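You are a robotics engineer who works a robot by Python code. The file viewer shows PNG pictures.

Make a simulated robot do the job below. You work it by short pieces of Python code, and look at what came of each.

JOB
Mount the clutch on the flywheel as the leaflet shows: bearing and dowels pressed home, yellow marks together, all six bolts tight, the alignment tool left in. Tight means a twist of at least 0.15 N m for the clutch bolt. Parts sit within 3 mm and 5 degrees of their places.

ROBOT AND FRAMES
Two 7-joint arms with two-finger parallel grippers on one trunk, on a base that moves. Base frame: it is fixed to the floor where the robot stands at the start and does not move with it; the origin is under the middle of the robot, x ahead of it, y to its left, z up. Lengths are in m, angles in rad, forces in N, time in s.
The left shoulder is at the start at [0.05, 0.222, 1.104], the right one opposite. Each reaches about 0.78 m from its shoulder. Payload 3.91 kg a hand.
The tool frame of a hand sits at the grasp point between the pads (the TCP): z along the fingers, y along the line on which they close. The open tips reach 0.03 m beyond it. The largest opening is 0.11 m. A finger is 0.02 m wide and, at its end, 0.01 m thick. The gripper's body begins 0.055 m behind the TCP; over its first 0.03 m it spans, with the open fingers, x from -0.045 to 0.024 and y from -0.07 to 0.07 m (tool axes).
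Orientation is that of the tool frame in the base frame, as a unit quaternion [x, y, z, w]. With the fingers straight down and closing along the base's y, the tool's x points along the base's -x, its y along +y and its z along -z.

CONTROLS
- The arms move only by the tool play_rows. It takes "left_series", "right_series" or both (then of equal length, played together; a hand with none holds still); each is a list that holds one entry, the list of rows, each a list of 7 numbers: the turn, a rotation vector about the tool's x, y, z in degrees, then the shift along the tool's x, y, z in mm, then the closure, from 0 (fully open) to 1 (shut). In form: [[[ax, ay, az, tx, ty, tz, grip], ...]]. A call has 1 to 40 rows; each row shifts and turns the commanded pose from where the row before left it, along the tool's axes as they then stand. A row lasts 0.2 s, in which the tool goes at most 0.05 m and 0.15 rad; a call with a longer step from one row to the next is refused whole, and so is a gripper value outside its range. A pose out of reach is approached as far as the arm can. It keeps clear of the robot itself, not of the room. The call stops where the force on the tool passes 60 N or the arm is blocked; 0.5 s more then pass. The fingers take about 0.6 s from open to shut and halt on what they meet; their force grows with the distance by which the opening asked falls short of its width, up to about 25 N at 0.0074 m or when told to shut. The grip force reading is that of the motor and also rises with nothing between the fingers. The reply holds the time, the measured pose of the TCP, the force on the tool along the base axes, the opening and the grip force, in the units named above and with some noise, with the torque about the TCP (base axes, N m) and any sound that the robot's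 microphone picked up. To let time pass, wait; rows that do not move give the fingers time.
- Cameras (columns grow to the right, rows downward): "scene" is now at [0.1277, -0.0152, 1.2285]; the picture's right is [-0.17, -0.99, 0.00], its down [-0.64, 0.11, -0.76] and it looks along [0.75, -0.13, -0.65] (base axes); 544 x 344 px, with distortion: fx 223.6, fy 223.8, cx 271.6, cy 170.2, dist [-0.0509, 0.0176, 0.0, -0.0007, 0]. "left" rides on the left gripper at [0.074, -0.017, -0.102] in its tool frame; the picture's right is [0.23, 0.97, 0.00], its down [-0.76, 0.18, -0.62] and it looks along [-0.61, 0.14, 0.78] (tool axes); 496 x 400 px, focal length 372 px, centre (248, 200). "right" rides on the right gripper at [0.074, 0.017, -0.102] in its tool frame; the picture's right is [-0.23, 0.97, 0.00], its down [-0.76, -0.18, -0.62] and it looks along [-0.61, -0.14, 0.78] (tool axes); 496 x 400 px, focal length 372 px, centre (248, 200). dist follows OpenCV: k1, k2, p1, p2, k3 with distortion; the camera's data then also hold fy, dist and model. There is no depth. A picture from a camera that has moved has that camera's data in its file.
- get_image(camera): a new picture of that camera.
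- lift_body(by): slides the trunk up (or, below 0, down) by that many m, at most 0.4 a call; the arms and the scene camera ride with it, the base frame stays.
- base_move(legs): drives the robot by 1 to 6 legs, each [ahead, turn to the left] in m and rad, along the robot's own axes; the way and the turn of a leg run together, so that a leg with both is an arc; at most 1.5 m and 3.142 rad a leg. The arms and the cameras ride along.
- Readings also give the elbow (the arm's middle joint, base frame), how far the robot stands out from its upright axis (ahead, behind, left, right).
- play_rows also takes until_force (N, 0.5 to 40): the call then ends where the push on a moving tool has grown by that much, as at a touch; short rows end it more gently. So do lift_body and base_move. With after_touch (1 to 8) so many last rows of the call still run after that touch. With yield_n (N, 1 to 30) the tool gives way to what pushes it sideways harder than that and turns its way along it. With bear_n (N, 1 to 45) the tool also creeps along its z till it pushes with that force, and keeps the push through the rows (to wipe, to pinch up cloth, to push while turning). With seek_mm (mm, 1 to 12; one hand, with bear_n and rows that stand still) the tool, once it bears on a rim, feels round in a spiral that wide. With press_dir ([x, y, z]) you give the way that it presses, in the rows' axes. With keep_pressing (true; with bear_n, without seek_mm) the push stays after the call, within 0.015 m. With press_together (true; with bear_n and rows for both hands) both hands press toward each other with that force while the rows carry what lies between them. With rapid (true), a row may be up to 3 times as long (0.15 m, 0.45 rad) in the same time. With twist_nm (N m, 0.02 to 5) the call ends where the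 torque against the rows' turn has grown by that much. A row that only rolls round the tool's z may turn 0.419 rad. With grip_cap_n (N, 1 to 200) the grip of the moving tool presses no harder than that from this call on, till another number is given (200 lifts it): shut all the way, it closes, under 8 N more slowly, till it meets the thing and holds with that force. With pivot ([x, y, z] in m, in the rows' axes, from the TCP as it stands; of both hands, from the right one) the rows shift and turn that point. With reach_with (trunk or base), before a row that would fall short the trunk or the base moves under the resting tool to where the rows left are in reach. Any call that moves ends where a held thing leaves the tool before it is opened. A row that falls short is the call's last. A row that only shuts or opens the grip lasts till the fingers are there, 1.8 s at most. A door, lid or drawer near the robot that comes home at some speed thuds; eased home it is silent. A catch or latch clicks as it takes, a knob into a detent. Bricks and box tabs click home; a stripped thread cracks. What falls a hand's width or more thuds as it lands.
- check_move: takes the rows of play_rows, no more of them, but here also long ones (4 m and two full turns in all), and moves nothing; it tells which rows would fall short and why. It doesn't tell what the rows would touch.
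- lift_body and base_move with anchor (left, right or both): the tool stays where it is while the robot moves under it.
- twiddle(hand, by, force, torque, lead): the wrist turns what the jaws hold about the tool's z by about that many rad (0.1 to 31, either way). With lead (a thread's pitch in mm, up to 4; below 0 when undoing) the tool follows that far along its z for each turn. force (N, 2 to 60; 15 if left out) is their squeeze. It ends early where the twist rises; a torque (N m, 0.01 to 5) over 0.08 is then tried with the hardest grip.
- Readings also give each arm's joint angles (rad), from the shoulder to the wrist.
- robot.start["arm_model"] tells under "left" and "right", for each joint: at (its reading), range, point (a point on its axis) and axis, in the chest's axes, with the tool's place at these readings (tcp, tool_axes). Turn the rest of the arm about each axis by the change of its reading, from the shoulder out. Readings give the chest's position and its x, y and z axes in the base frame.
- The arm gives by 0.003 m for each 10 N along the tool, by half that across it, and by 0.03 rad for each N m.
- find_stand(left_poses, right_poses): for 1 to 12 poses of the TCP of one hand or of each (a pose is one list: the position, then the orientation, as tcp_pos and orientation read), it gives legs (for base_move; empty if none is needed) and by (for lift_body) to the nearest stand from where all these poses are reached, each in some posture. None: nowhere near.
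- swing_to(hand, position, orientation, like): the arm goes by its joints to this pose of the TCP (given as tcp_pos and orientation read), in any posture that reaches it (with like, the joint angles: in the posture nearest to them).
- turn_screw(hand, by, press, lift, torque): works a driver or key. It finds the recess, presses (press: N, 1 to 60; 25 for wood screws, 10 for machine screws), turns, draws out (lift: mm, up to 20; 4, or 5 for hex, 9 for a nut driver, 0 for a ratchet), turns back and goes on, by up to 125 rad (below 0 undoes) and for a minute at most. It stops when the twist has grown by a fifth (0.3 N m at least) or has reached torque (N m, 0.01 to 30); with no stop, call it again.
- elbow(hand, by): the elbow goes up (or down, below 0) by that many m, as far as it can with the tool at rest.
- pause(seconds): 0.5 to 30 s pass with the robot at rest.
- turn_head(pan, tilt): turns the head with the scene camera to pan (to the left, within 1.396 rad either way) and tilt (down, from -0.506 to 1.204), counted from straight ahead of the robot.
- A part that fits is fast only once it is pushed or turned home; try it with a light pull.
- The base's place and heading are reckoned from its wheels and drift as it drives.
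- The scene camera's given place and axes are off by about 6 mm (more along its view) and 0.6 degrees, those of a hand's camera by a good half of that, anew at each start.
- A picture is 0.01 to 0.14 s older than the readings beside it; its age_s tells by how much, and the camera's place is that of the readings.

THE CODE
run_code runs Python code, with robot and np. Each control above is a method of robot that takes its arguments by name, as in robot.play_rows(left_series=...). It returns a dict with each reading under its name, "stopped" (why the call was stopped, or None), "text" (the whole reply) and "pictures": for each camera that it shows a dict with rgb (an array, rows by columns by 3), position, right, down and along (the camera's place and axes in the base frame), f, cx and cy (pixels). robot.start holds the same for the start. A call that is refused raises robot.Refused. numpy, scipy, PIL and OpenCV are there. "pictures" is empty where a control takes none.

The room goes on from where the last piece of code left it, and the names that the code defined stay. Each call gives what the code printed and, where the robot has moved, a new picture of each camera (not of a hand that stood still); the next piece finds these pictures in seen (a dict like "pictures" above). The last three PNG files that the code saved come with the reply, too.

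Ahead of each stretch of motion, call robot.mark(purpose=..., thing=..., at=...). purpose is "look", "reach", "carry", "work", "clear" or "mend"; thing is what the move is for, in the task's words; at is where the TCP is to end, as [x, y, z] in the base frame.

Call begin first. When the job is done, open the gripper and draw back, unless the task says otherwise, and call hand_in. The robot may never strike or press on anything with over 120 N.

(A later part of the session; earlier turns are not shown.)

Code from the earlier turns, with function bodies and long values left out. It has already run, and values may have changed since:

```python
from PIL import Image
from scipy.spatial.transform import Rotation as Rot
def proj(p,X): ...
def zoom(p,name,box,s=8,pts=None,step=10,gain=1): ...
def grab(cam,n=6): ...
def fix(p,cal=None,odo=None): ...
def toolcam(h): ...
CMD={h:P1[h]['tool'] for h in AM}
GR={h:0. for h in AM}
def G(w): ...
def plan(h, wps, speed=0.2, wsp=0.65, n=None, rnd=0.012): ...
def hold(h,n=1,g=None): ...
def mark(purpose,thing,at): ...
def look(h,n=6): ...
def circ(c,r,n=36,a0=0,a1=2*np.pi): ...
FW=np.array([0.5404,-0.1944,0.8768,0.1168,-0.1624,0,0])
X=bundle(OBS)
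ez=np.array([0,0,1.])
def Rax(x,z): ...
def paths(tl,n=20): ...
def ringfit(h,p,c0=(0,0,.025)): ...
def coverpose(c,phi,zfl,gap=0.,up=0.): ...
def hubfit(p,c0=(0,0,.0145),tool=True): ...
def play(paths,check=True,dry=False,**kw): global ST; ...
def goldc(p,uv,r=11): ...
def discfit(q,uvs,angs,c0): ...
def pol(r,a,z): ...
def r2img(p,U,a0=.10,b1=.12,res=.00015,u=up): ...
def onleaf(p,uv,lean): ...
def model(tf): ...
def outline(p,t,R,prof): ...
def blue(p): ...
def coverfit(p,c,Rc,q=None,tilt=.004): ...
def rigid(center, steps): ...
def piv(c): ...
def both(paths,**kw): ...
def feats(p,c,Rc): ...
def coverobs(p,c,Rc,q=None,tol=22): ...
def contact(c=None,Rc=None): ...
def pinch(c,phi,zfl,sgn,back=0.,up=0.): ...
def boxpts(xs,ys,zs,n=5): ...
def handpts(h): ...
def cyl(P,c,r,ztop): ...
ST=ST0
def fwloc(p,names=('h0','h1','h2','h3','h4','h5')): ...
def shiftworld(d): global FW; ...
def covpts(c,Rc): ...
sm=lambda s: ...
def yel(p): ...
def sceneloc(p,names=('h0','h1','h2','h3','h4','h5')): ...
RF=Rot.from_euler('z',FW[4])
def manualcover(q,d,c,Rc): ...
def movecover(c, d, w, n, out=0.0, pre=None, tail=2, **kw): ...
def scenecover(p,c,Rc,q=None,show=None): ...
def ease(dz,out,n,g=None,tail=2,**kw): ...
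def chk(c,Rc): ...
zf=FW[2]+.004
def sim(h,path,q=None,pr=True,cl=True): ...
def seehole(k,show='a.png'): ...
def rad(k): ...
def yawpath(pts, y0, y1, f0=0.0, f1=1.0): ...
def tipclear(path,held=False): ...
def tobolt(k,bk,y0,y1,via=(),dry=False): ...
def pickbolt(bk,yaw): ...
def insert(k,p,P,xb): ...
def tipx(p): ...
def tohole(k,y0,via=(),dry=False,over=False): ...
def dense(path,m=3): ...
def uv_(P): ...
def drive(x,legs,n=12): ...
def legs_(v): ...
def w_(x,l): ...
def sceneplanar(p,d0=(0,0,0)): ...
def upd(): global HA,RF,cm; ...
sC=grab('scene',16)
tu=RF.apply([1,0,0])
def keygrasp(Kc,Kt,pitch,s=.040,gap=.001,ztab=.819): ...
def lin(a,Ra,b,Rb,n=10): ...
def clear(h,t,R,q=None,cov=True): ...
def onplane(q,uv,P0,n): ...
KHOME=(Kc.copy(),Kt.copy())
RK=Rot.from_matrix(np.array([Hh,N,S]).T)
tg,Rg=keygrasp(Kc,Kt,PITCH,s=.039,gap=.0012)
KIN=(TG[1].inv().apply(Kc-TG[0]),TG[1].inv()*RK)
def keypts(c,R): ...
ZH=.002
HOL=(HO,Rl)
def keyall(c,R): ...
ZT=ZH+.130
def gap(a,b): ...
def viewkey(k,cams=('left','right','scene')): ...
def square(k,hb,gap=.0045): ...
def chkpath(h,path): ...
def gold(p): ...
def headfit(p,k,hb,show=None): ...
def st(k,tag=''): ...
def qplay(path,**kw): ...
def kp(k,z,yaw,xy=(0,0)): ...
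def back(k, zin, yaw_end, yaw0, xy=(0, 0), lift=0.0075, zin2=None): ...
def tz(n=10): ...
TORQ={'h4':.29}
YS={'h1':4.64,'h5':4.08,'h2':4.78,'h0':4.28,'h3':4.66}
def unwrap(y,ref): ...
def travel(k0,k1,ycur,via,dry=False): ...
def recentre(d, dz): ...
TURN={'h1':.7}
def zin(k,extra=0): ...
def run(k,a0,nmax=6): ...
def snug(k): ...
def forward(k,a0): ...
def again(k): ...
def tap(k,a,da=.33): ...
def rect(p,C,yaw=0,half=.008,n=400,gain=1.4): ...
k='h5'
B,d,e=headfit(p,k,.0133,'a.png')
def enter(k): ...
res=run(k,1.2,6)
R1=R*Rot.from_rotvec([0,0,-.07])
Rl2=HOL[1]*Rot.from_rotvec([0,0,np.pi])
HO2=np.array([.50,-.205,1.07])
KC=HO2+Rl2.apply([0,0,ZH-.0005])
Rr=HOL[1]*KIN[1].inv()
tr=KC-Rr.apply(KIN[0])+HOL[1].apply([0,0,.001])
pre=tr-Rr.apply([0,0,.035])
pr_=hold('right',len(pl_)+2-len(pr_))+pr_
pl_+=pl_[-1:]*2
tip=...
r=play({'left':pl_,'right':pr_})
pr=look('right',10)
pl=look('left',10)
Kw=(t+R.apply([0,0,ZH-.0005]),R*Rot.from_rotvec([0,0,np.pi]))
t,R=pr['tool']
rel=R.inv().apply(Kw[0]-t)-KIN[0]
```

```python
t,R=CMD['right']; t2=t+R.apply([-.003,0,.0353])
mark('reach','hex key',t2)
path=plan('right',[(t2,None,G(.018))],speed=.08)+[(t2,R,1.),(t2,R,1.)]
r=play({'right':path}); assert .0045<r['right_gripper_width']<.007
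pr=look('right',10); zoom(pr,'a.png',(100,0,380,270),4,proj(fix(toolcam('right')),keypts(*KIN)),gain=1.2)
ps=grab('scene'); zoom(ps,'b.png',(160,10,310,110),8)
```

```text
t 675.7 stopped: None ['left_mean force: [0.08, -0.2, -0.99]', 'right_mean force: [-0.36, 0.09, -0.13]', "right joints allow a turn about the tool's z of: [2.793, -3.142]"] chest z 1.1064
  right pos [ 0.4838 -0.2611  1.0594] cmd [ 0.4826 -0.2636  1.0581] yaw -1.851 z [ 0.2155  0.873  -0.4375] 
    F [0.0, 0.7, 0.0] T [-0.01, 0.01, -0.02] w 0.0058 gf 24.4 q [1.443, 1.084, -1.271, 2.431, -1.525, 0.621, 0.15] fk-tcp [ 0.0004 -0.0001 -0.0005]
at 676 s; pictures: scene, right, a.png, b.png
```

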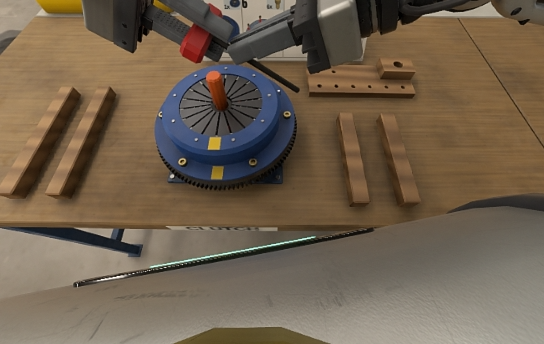

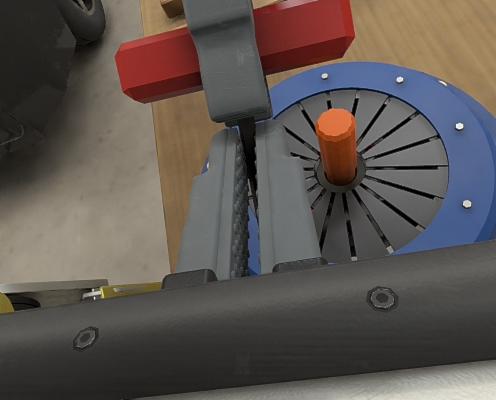

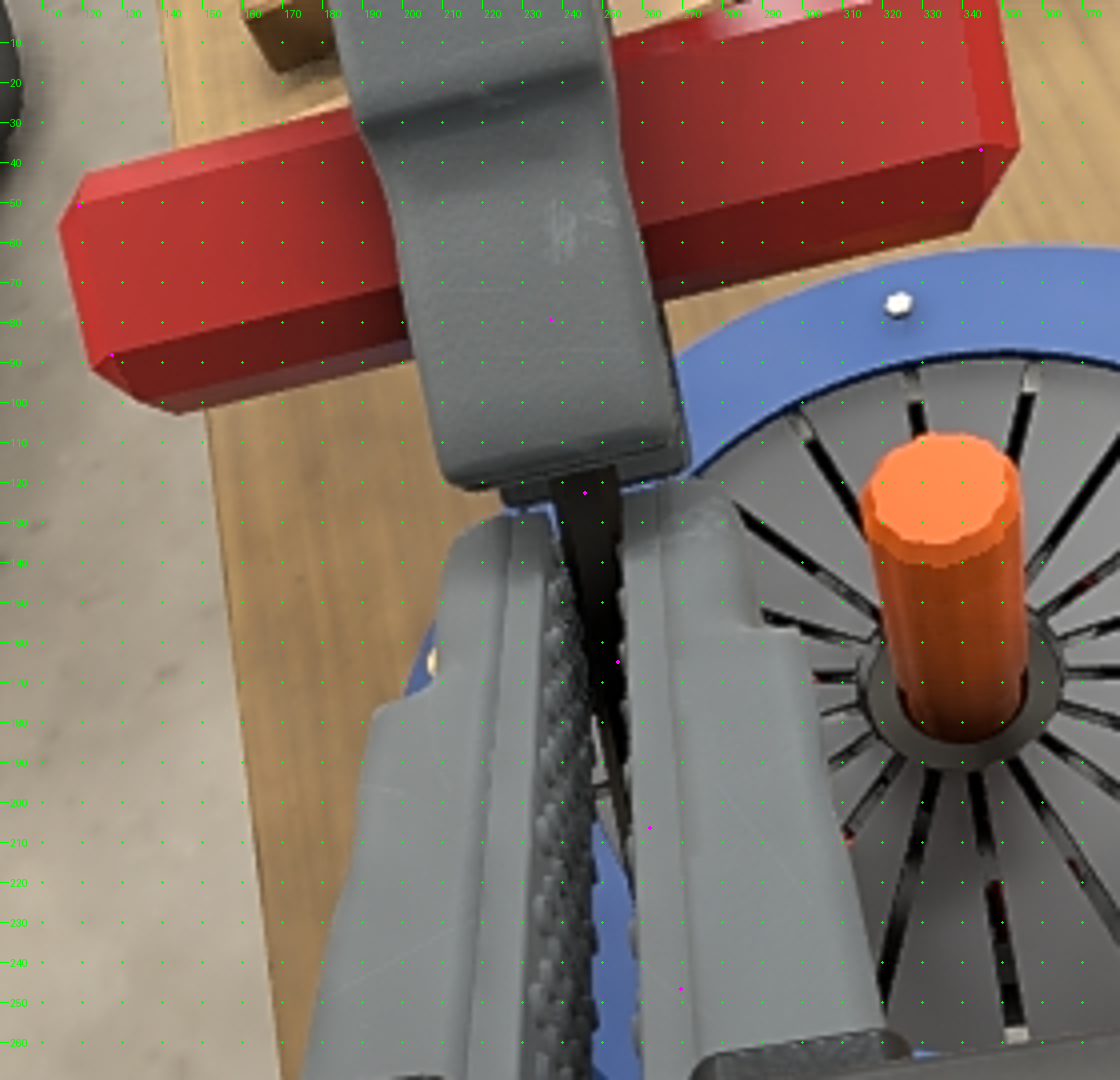

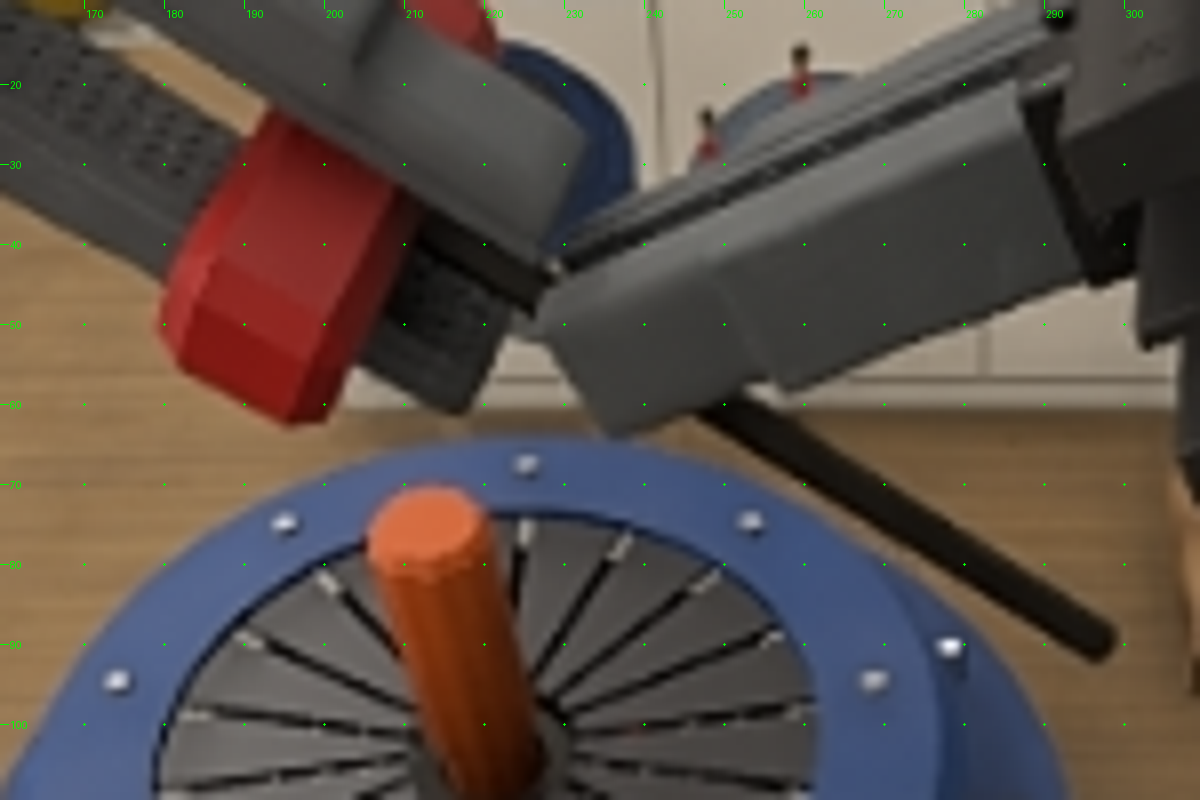

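```python
tl,Rl=CMD['left']; GR0=GR['left']; GR['left']=G(.04); PL=np.array([.50,.02,1.10])
pl_=[(tl,Rl,G(.04))]+plan('left',[(tl-Rl.apply([0,0,.07]),None,None),(PL,None,G(.06))],speed=.17); GR['left']=GR0
t,R=CMD['right']; hov=tg+ez*.015
pr_=hold('right',4)+plan('right',[(tg+[-.035,.04,.095],R*Rot.from_rotvec((R.inv()*Rg).as_rotvec()*.95),None),(hov,Rg,None)],speed=.2,wsp=.6,rnd=.02)
pl_+=pl_[-1:]*(len(pr_)-len(pl_))
kmin=min(min(cyl(P_,FW,.13,zf+.042),cyl(P_,FW,.013,.978)) for P_ in [a+Q.apply(keyall(*KIN)) for a,Q,g in pr_]); print(kmin,[round(float((a+Q.apply(keyall(*KIN)))[:,2].min()),3) for a,Q,g in pr_]); assert kmin>.03
sim('left',pl_); sim('right',pr_)
mark('carry','hex key',tg); r=play({'left':pl_,'right':pr_})
pr=look('right',10); print(pr['tool'][0]-hov,(Rg.inv()*pr['tool'][1]).as_rotvec()); zoom(pr,'a.png',(100,0,380,270),3,proj(fix(toolcam('right')),keypts(*KIN)),gain=1.2)
```

```text
0.07189700040063134 [0.997, 0.997, 0.997, 0.997, 0.995, 0.989, 0.983, 0.978, 0.972, 0.967, 0.962, 0.957, 0.952, 0.947, 0.941, 0.936, 0.928, 0.919, 0.903, 0.874, 0.848, 0.833]
left 22 q [ 1.23  1.21 -0.83  1.75 -0.61  1.69 -2.61] err 0.0000 {'table': 0.214, 'tool': 0.079, 'leaf': 0.301, 'cover': 0.111, 'arm-tool': 0.189}
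right 22 q [ 1.31  0.96 -1.36  0.72 -1.67  0.9   0.01] err 0.0000 {'table': 0.068, 'tool': 0.148, 'leaf': 0.157, 'cover': 0.121, 'arm-tool': 0.243}
t 680.8 stopped: None ["left joints allow a turn about the tool's z of: [0.698, -5.76]", "right joints allow a turn about the tool's z of: [2.967, -2.967]"] chest z 1.1054
  left pos [0.5004 0.0202 1.1001] cmd [0.5  0.02 1.1 ] yaw -0.156 z [-0.2686 -0.8064 -0.5268] 
    F [-0.3, -0.4, 0.5] T [-0.03, 0.01, -0.01] w 0.0586 gf 0.0 q [1.218, 1.21, -0.808, 1.742, -0.611, 1.695, -2.608] fk-tcp [ 0.001   0.0006 -0.0001]
  right pos [ 0.762  -0.7865  0.8671] cmd [ 0.7616 -0.7885  0.8664] yaw 2.903 z [ 0.5118 -0.1255 -0.8499] 
    F [0.5, 0.4, 0.4] T [0.02, 0.01, 0.0] w 0.0058 gf 25.1 q [1.319, 0.963, -1.374, 0.73, -1.669, 0.902, 0.017] fk-tcp [ 0.0014  0.0009 -0.0003]
[0.0005 0.0016 0.0012] [-0.0012 -0.0033 -0.    ]
at 681 s; pictures: scene, right, left, a.png
```

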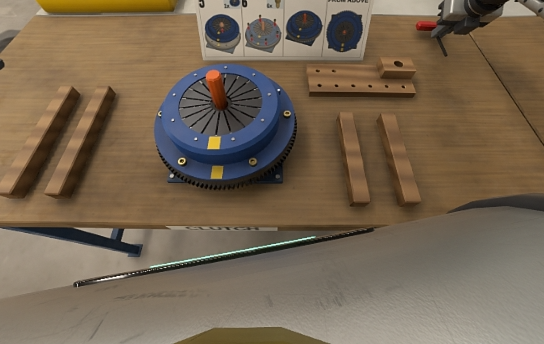

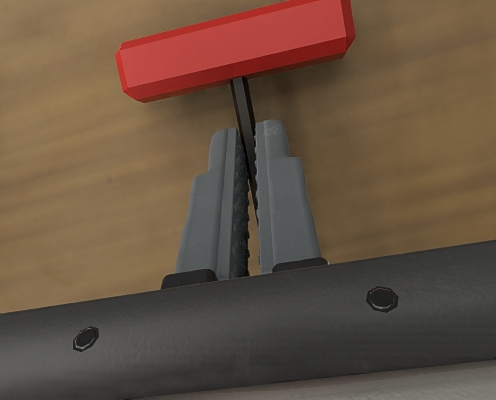

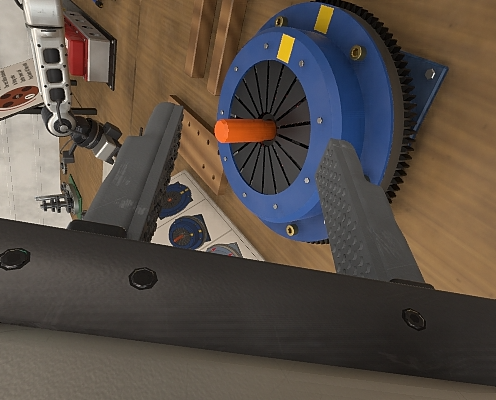

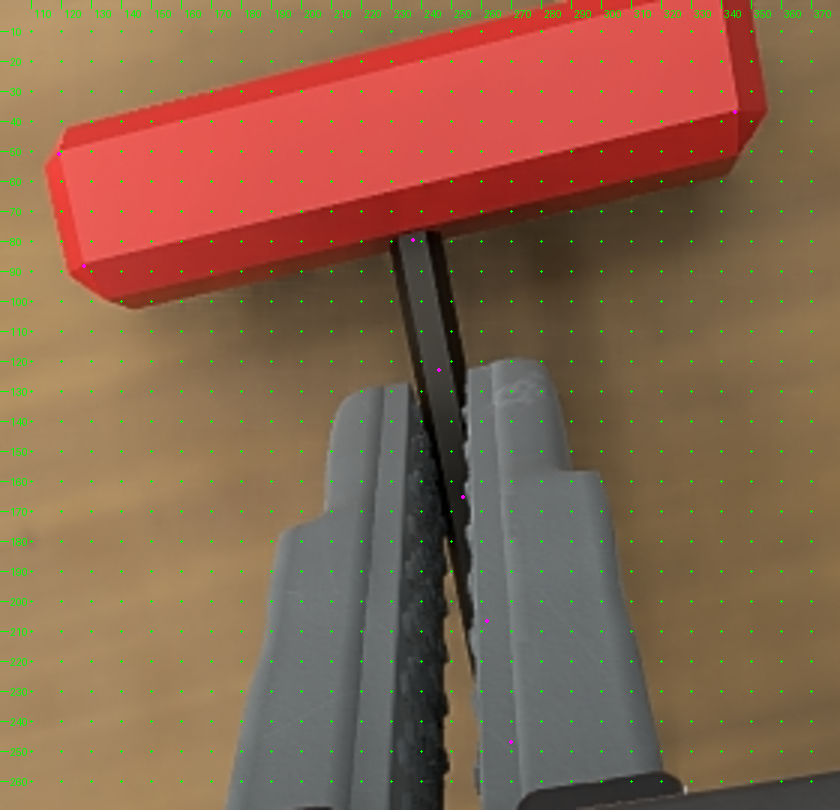

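```python
h='right'; a=tg+[0,-.0007,0]
r=play({h:[(a+ez*z,Rg,1.) for z in (.010,.005,.002,0,-.001,-.001)]},until_force=1.5)
t,R=CMD[h]; PR=np.array([.55,-.62,1.03]); mark('clear','hex key',PR)
GR0=GR[h]; GR[h]=G(.024); path=[(t,R,G(.024))]+plan(h,[(t+ez*.04-tu*.012,None,None),(PR,None,G(.06))],speed=.2,rnd=.01); GR[h]=GR0
r=play({h:path})
sE=grab('scene',16); qE=fix(sE); dE=sceneplanar(sE); cE,RcE=scenecover(sE,FW[:3]+[0,0,.004],RF)
zoom(sE,'a.png',(130,5,470,215),5,proj(qE,keypts(KHOME[0],RK)))
pl=look('left',8); zoom(pl,'b.png',(205,0,445,255),5,proj(fix(pl),np.vstack([circ(X[k]+[0,0,.012],.0065,10) for k in ('h0','h2','h5')]+[circ(np.r_[FW[:2],.977],.01,12)])),gain=1.4)
Image.fromarray(np.hstack([sC['rgb'],sE['rgb']]).astype(np.uint8)).resize((1958,619),Image.BICUBIC).save('c.png')
```

```text
t 682.2 stopped: None ["right joints allow a turn about the tool's z of: [2.967, -2.967]"] chest z 1.1054
  right pos [ 0.7634 -0.7882  0.8522] cmd [ 0.7616 -0.7892  0.8504] yaw 2.903 z [ 0.5137 -0.1258 -0.8487] 
    F [0.1, -0.9, 0.4] T [-0.03, -0.05, -0.01] w 0.0058 gf 25.2 q [1.29, 0.942, -1.367, 0.689, -1.653, 0.871, -0.009] fk-tcp [-0.0001  0.0007  0.0012]
t 685.3 stopped: None ["right joints allow a turn about the tool's z of: [2.094, -3.84]"] chest z 1.1053
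  right pos [ 0.5514 -0.6183  1.032 ] cmd [ 0.55 -0.62  1.03] yaw 2.900 z [ 0.5151 -0.125  -0.848 ] 
    F [-0.4, 0.3, 0.3] T [0.0, -0.03, 0.02] w 0.0608 gf 0.1 q [1.534, 1.593, -1.197, 2.203, -1.794, 1.477, 0.859] fk-tcp [ 0.0016  0.0011 -0.0008]
shift [-0.0001 -0.      0.0005] 11 0.18
cover [ 0.5401 -0.1987  0.8829] rel [ 0.0004 -0.0002  0.004 ] rot [-0.0038 -0.0058 -0.0014] 13 rms 0.23
  dowel holes - dowels [array([ 0.0006, -0.0003,  0.0001]), array([ 0.0001, -0.0003,  0.0007])]
at 685 s; pictures: scene, right, a.png, b.png, c.png
```

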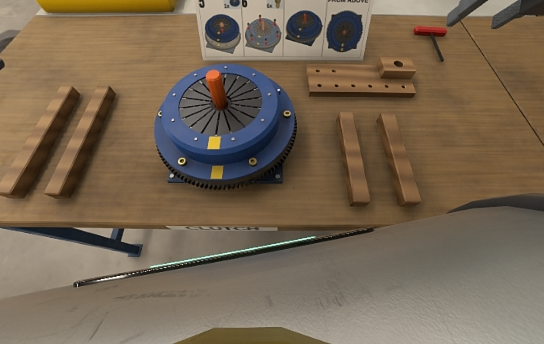

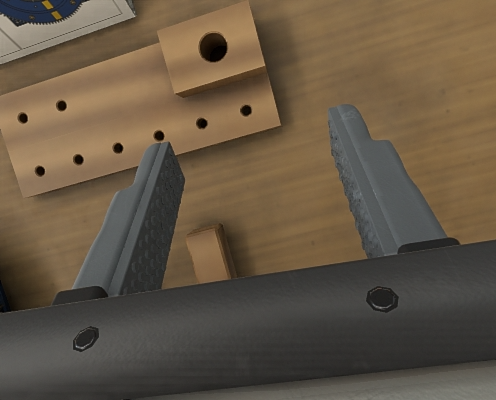

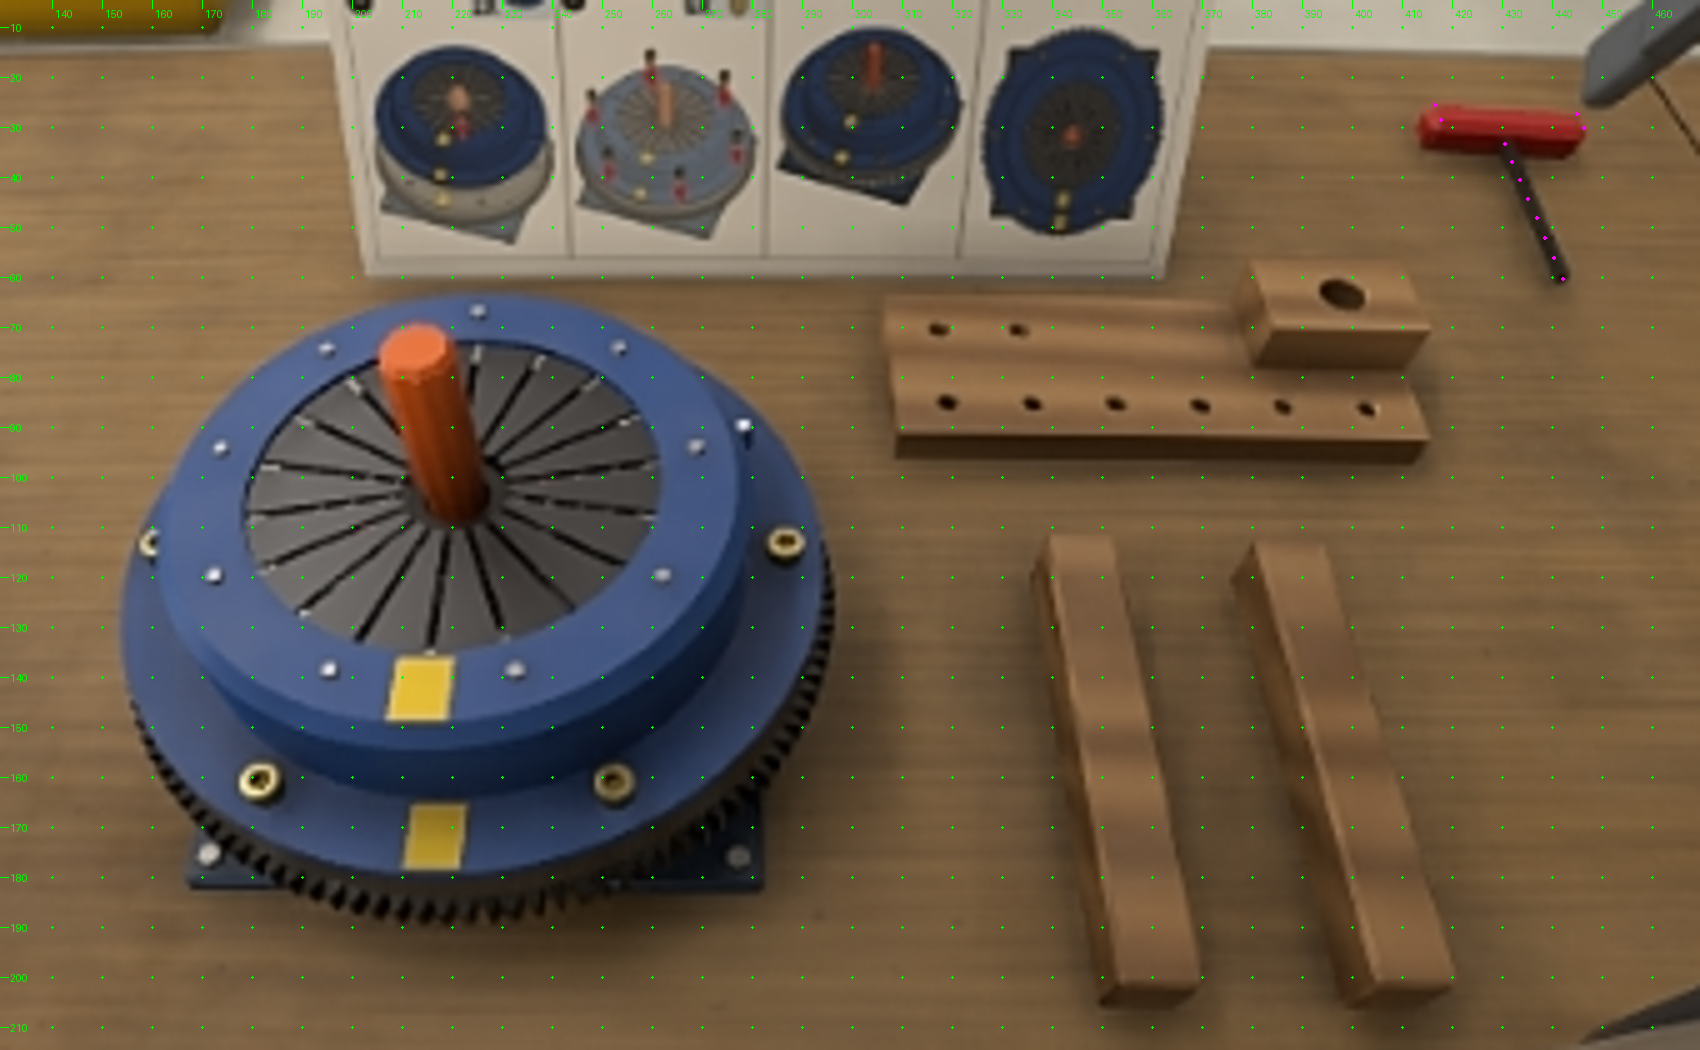

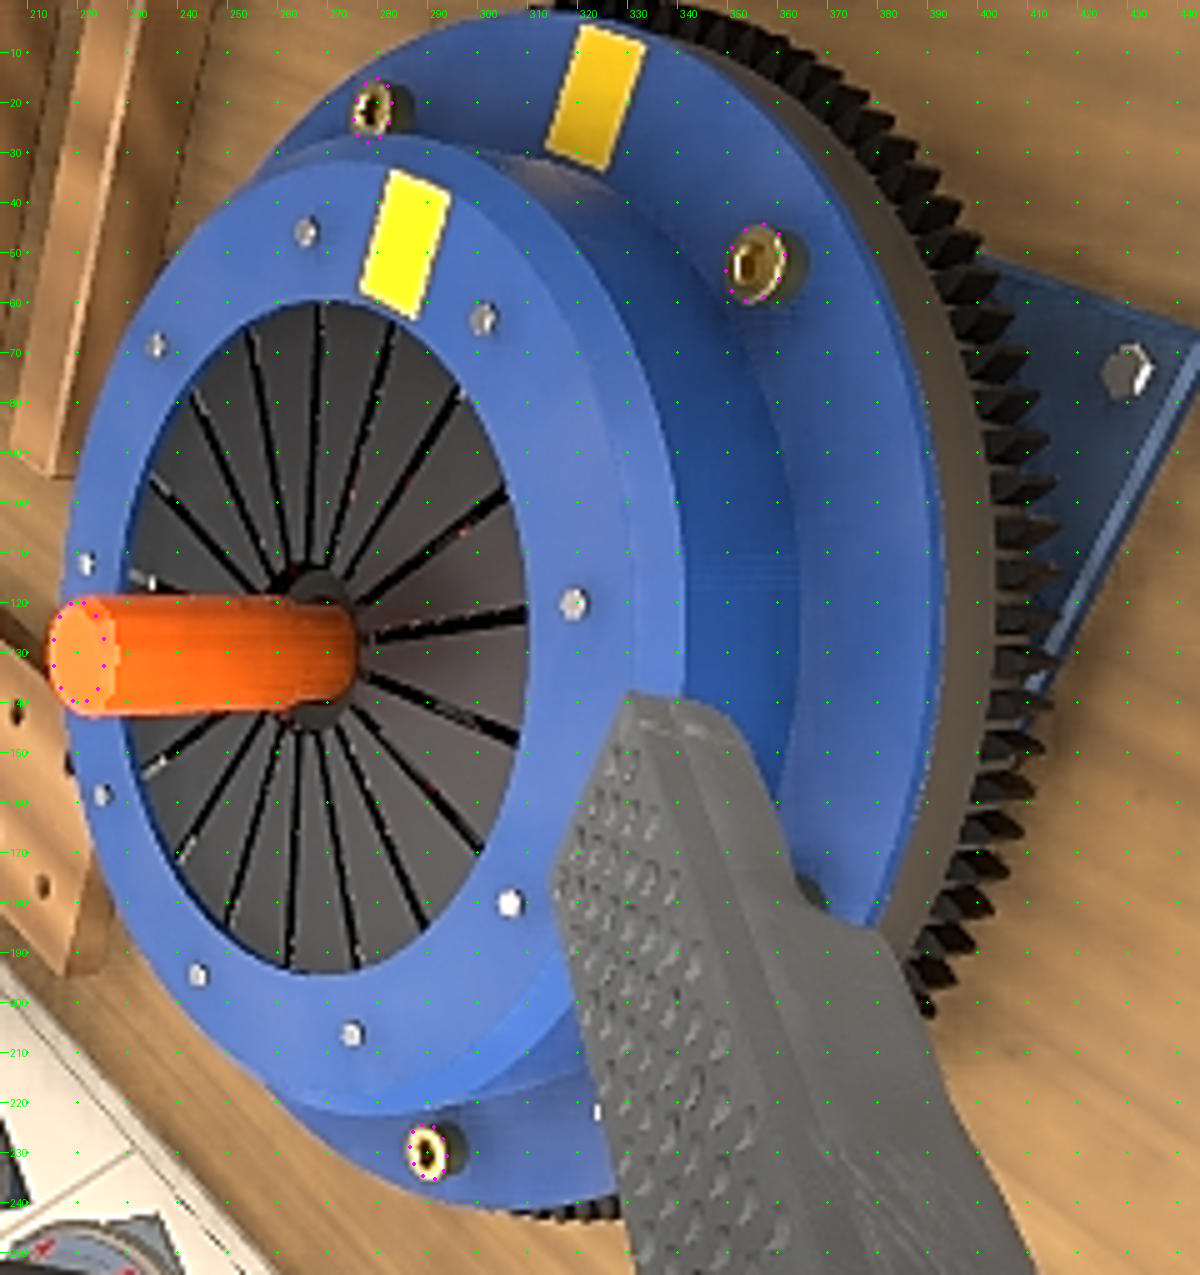

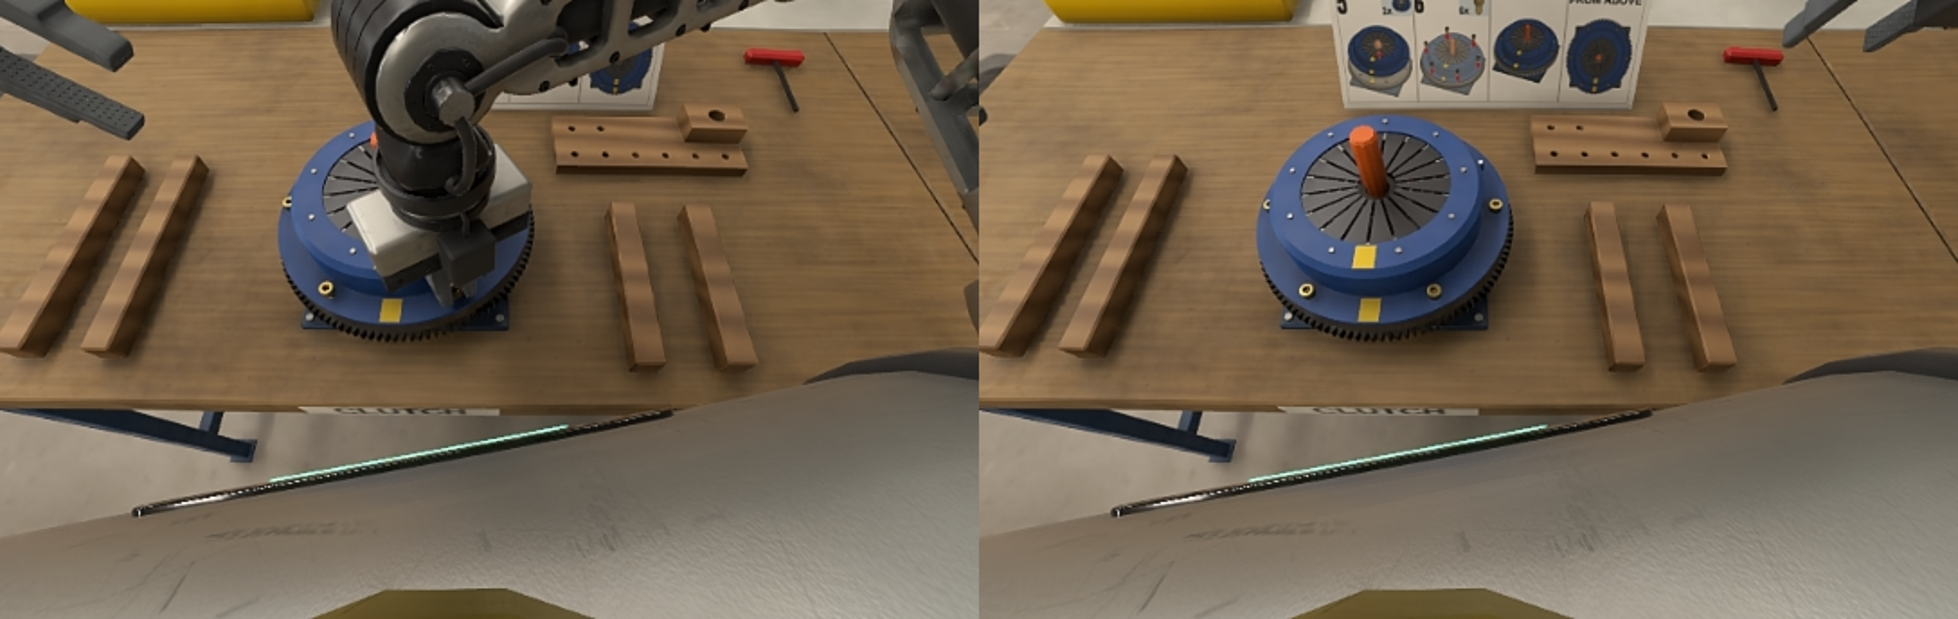

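Request:
hand_in()

```text
Handed in.
```

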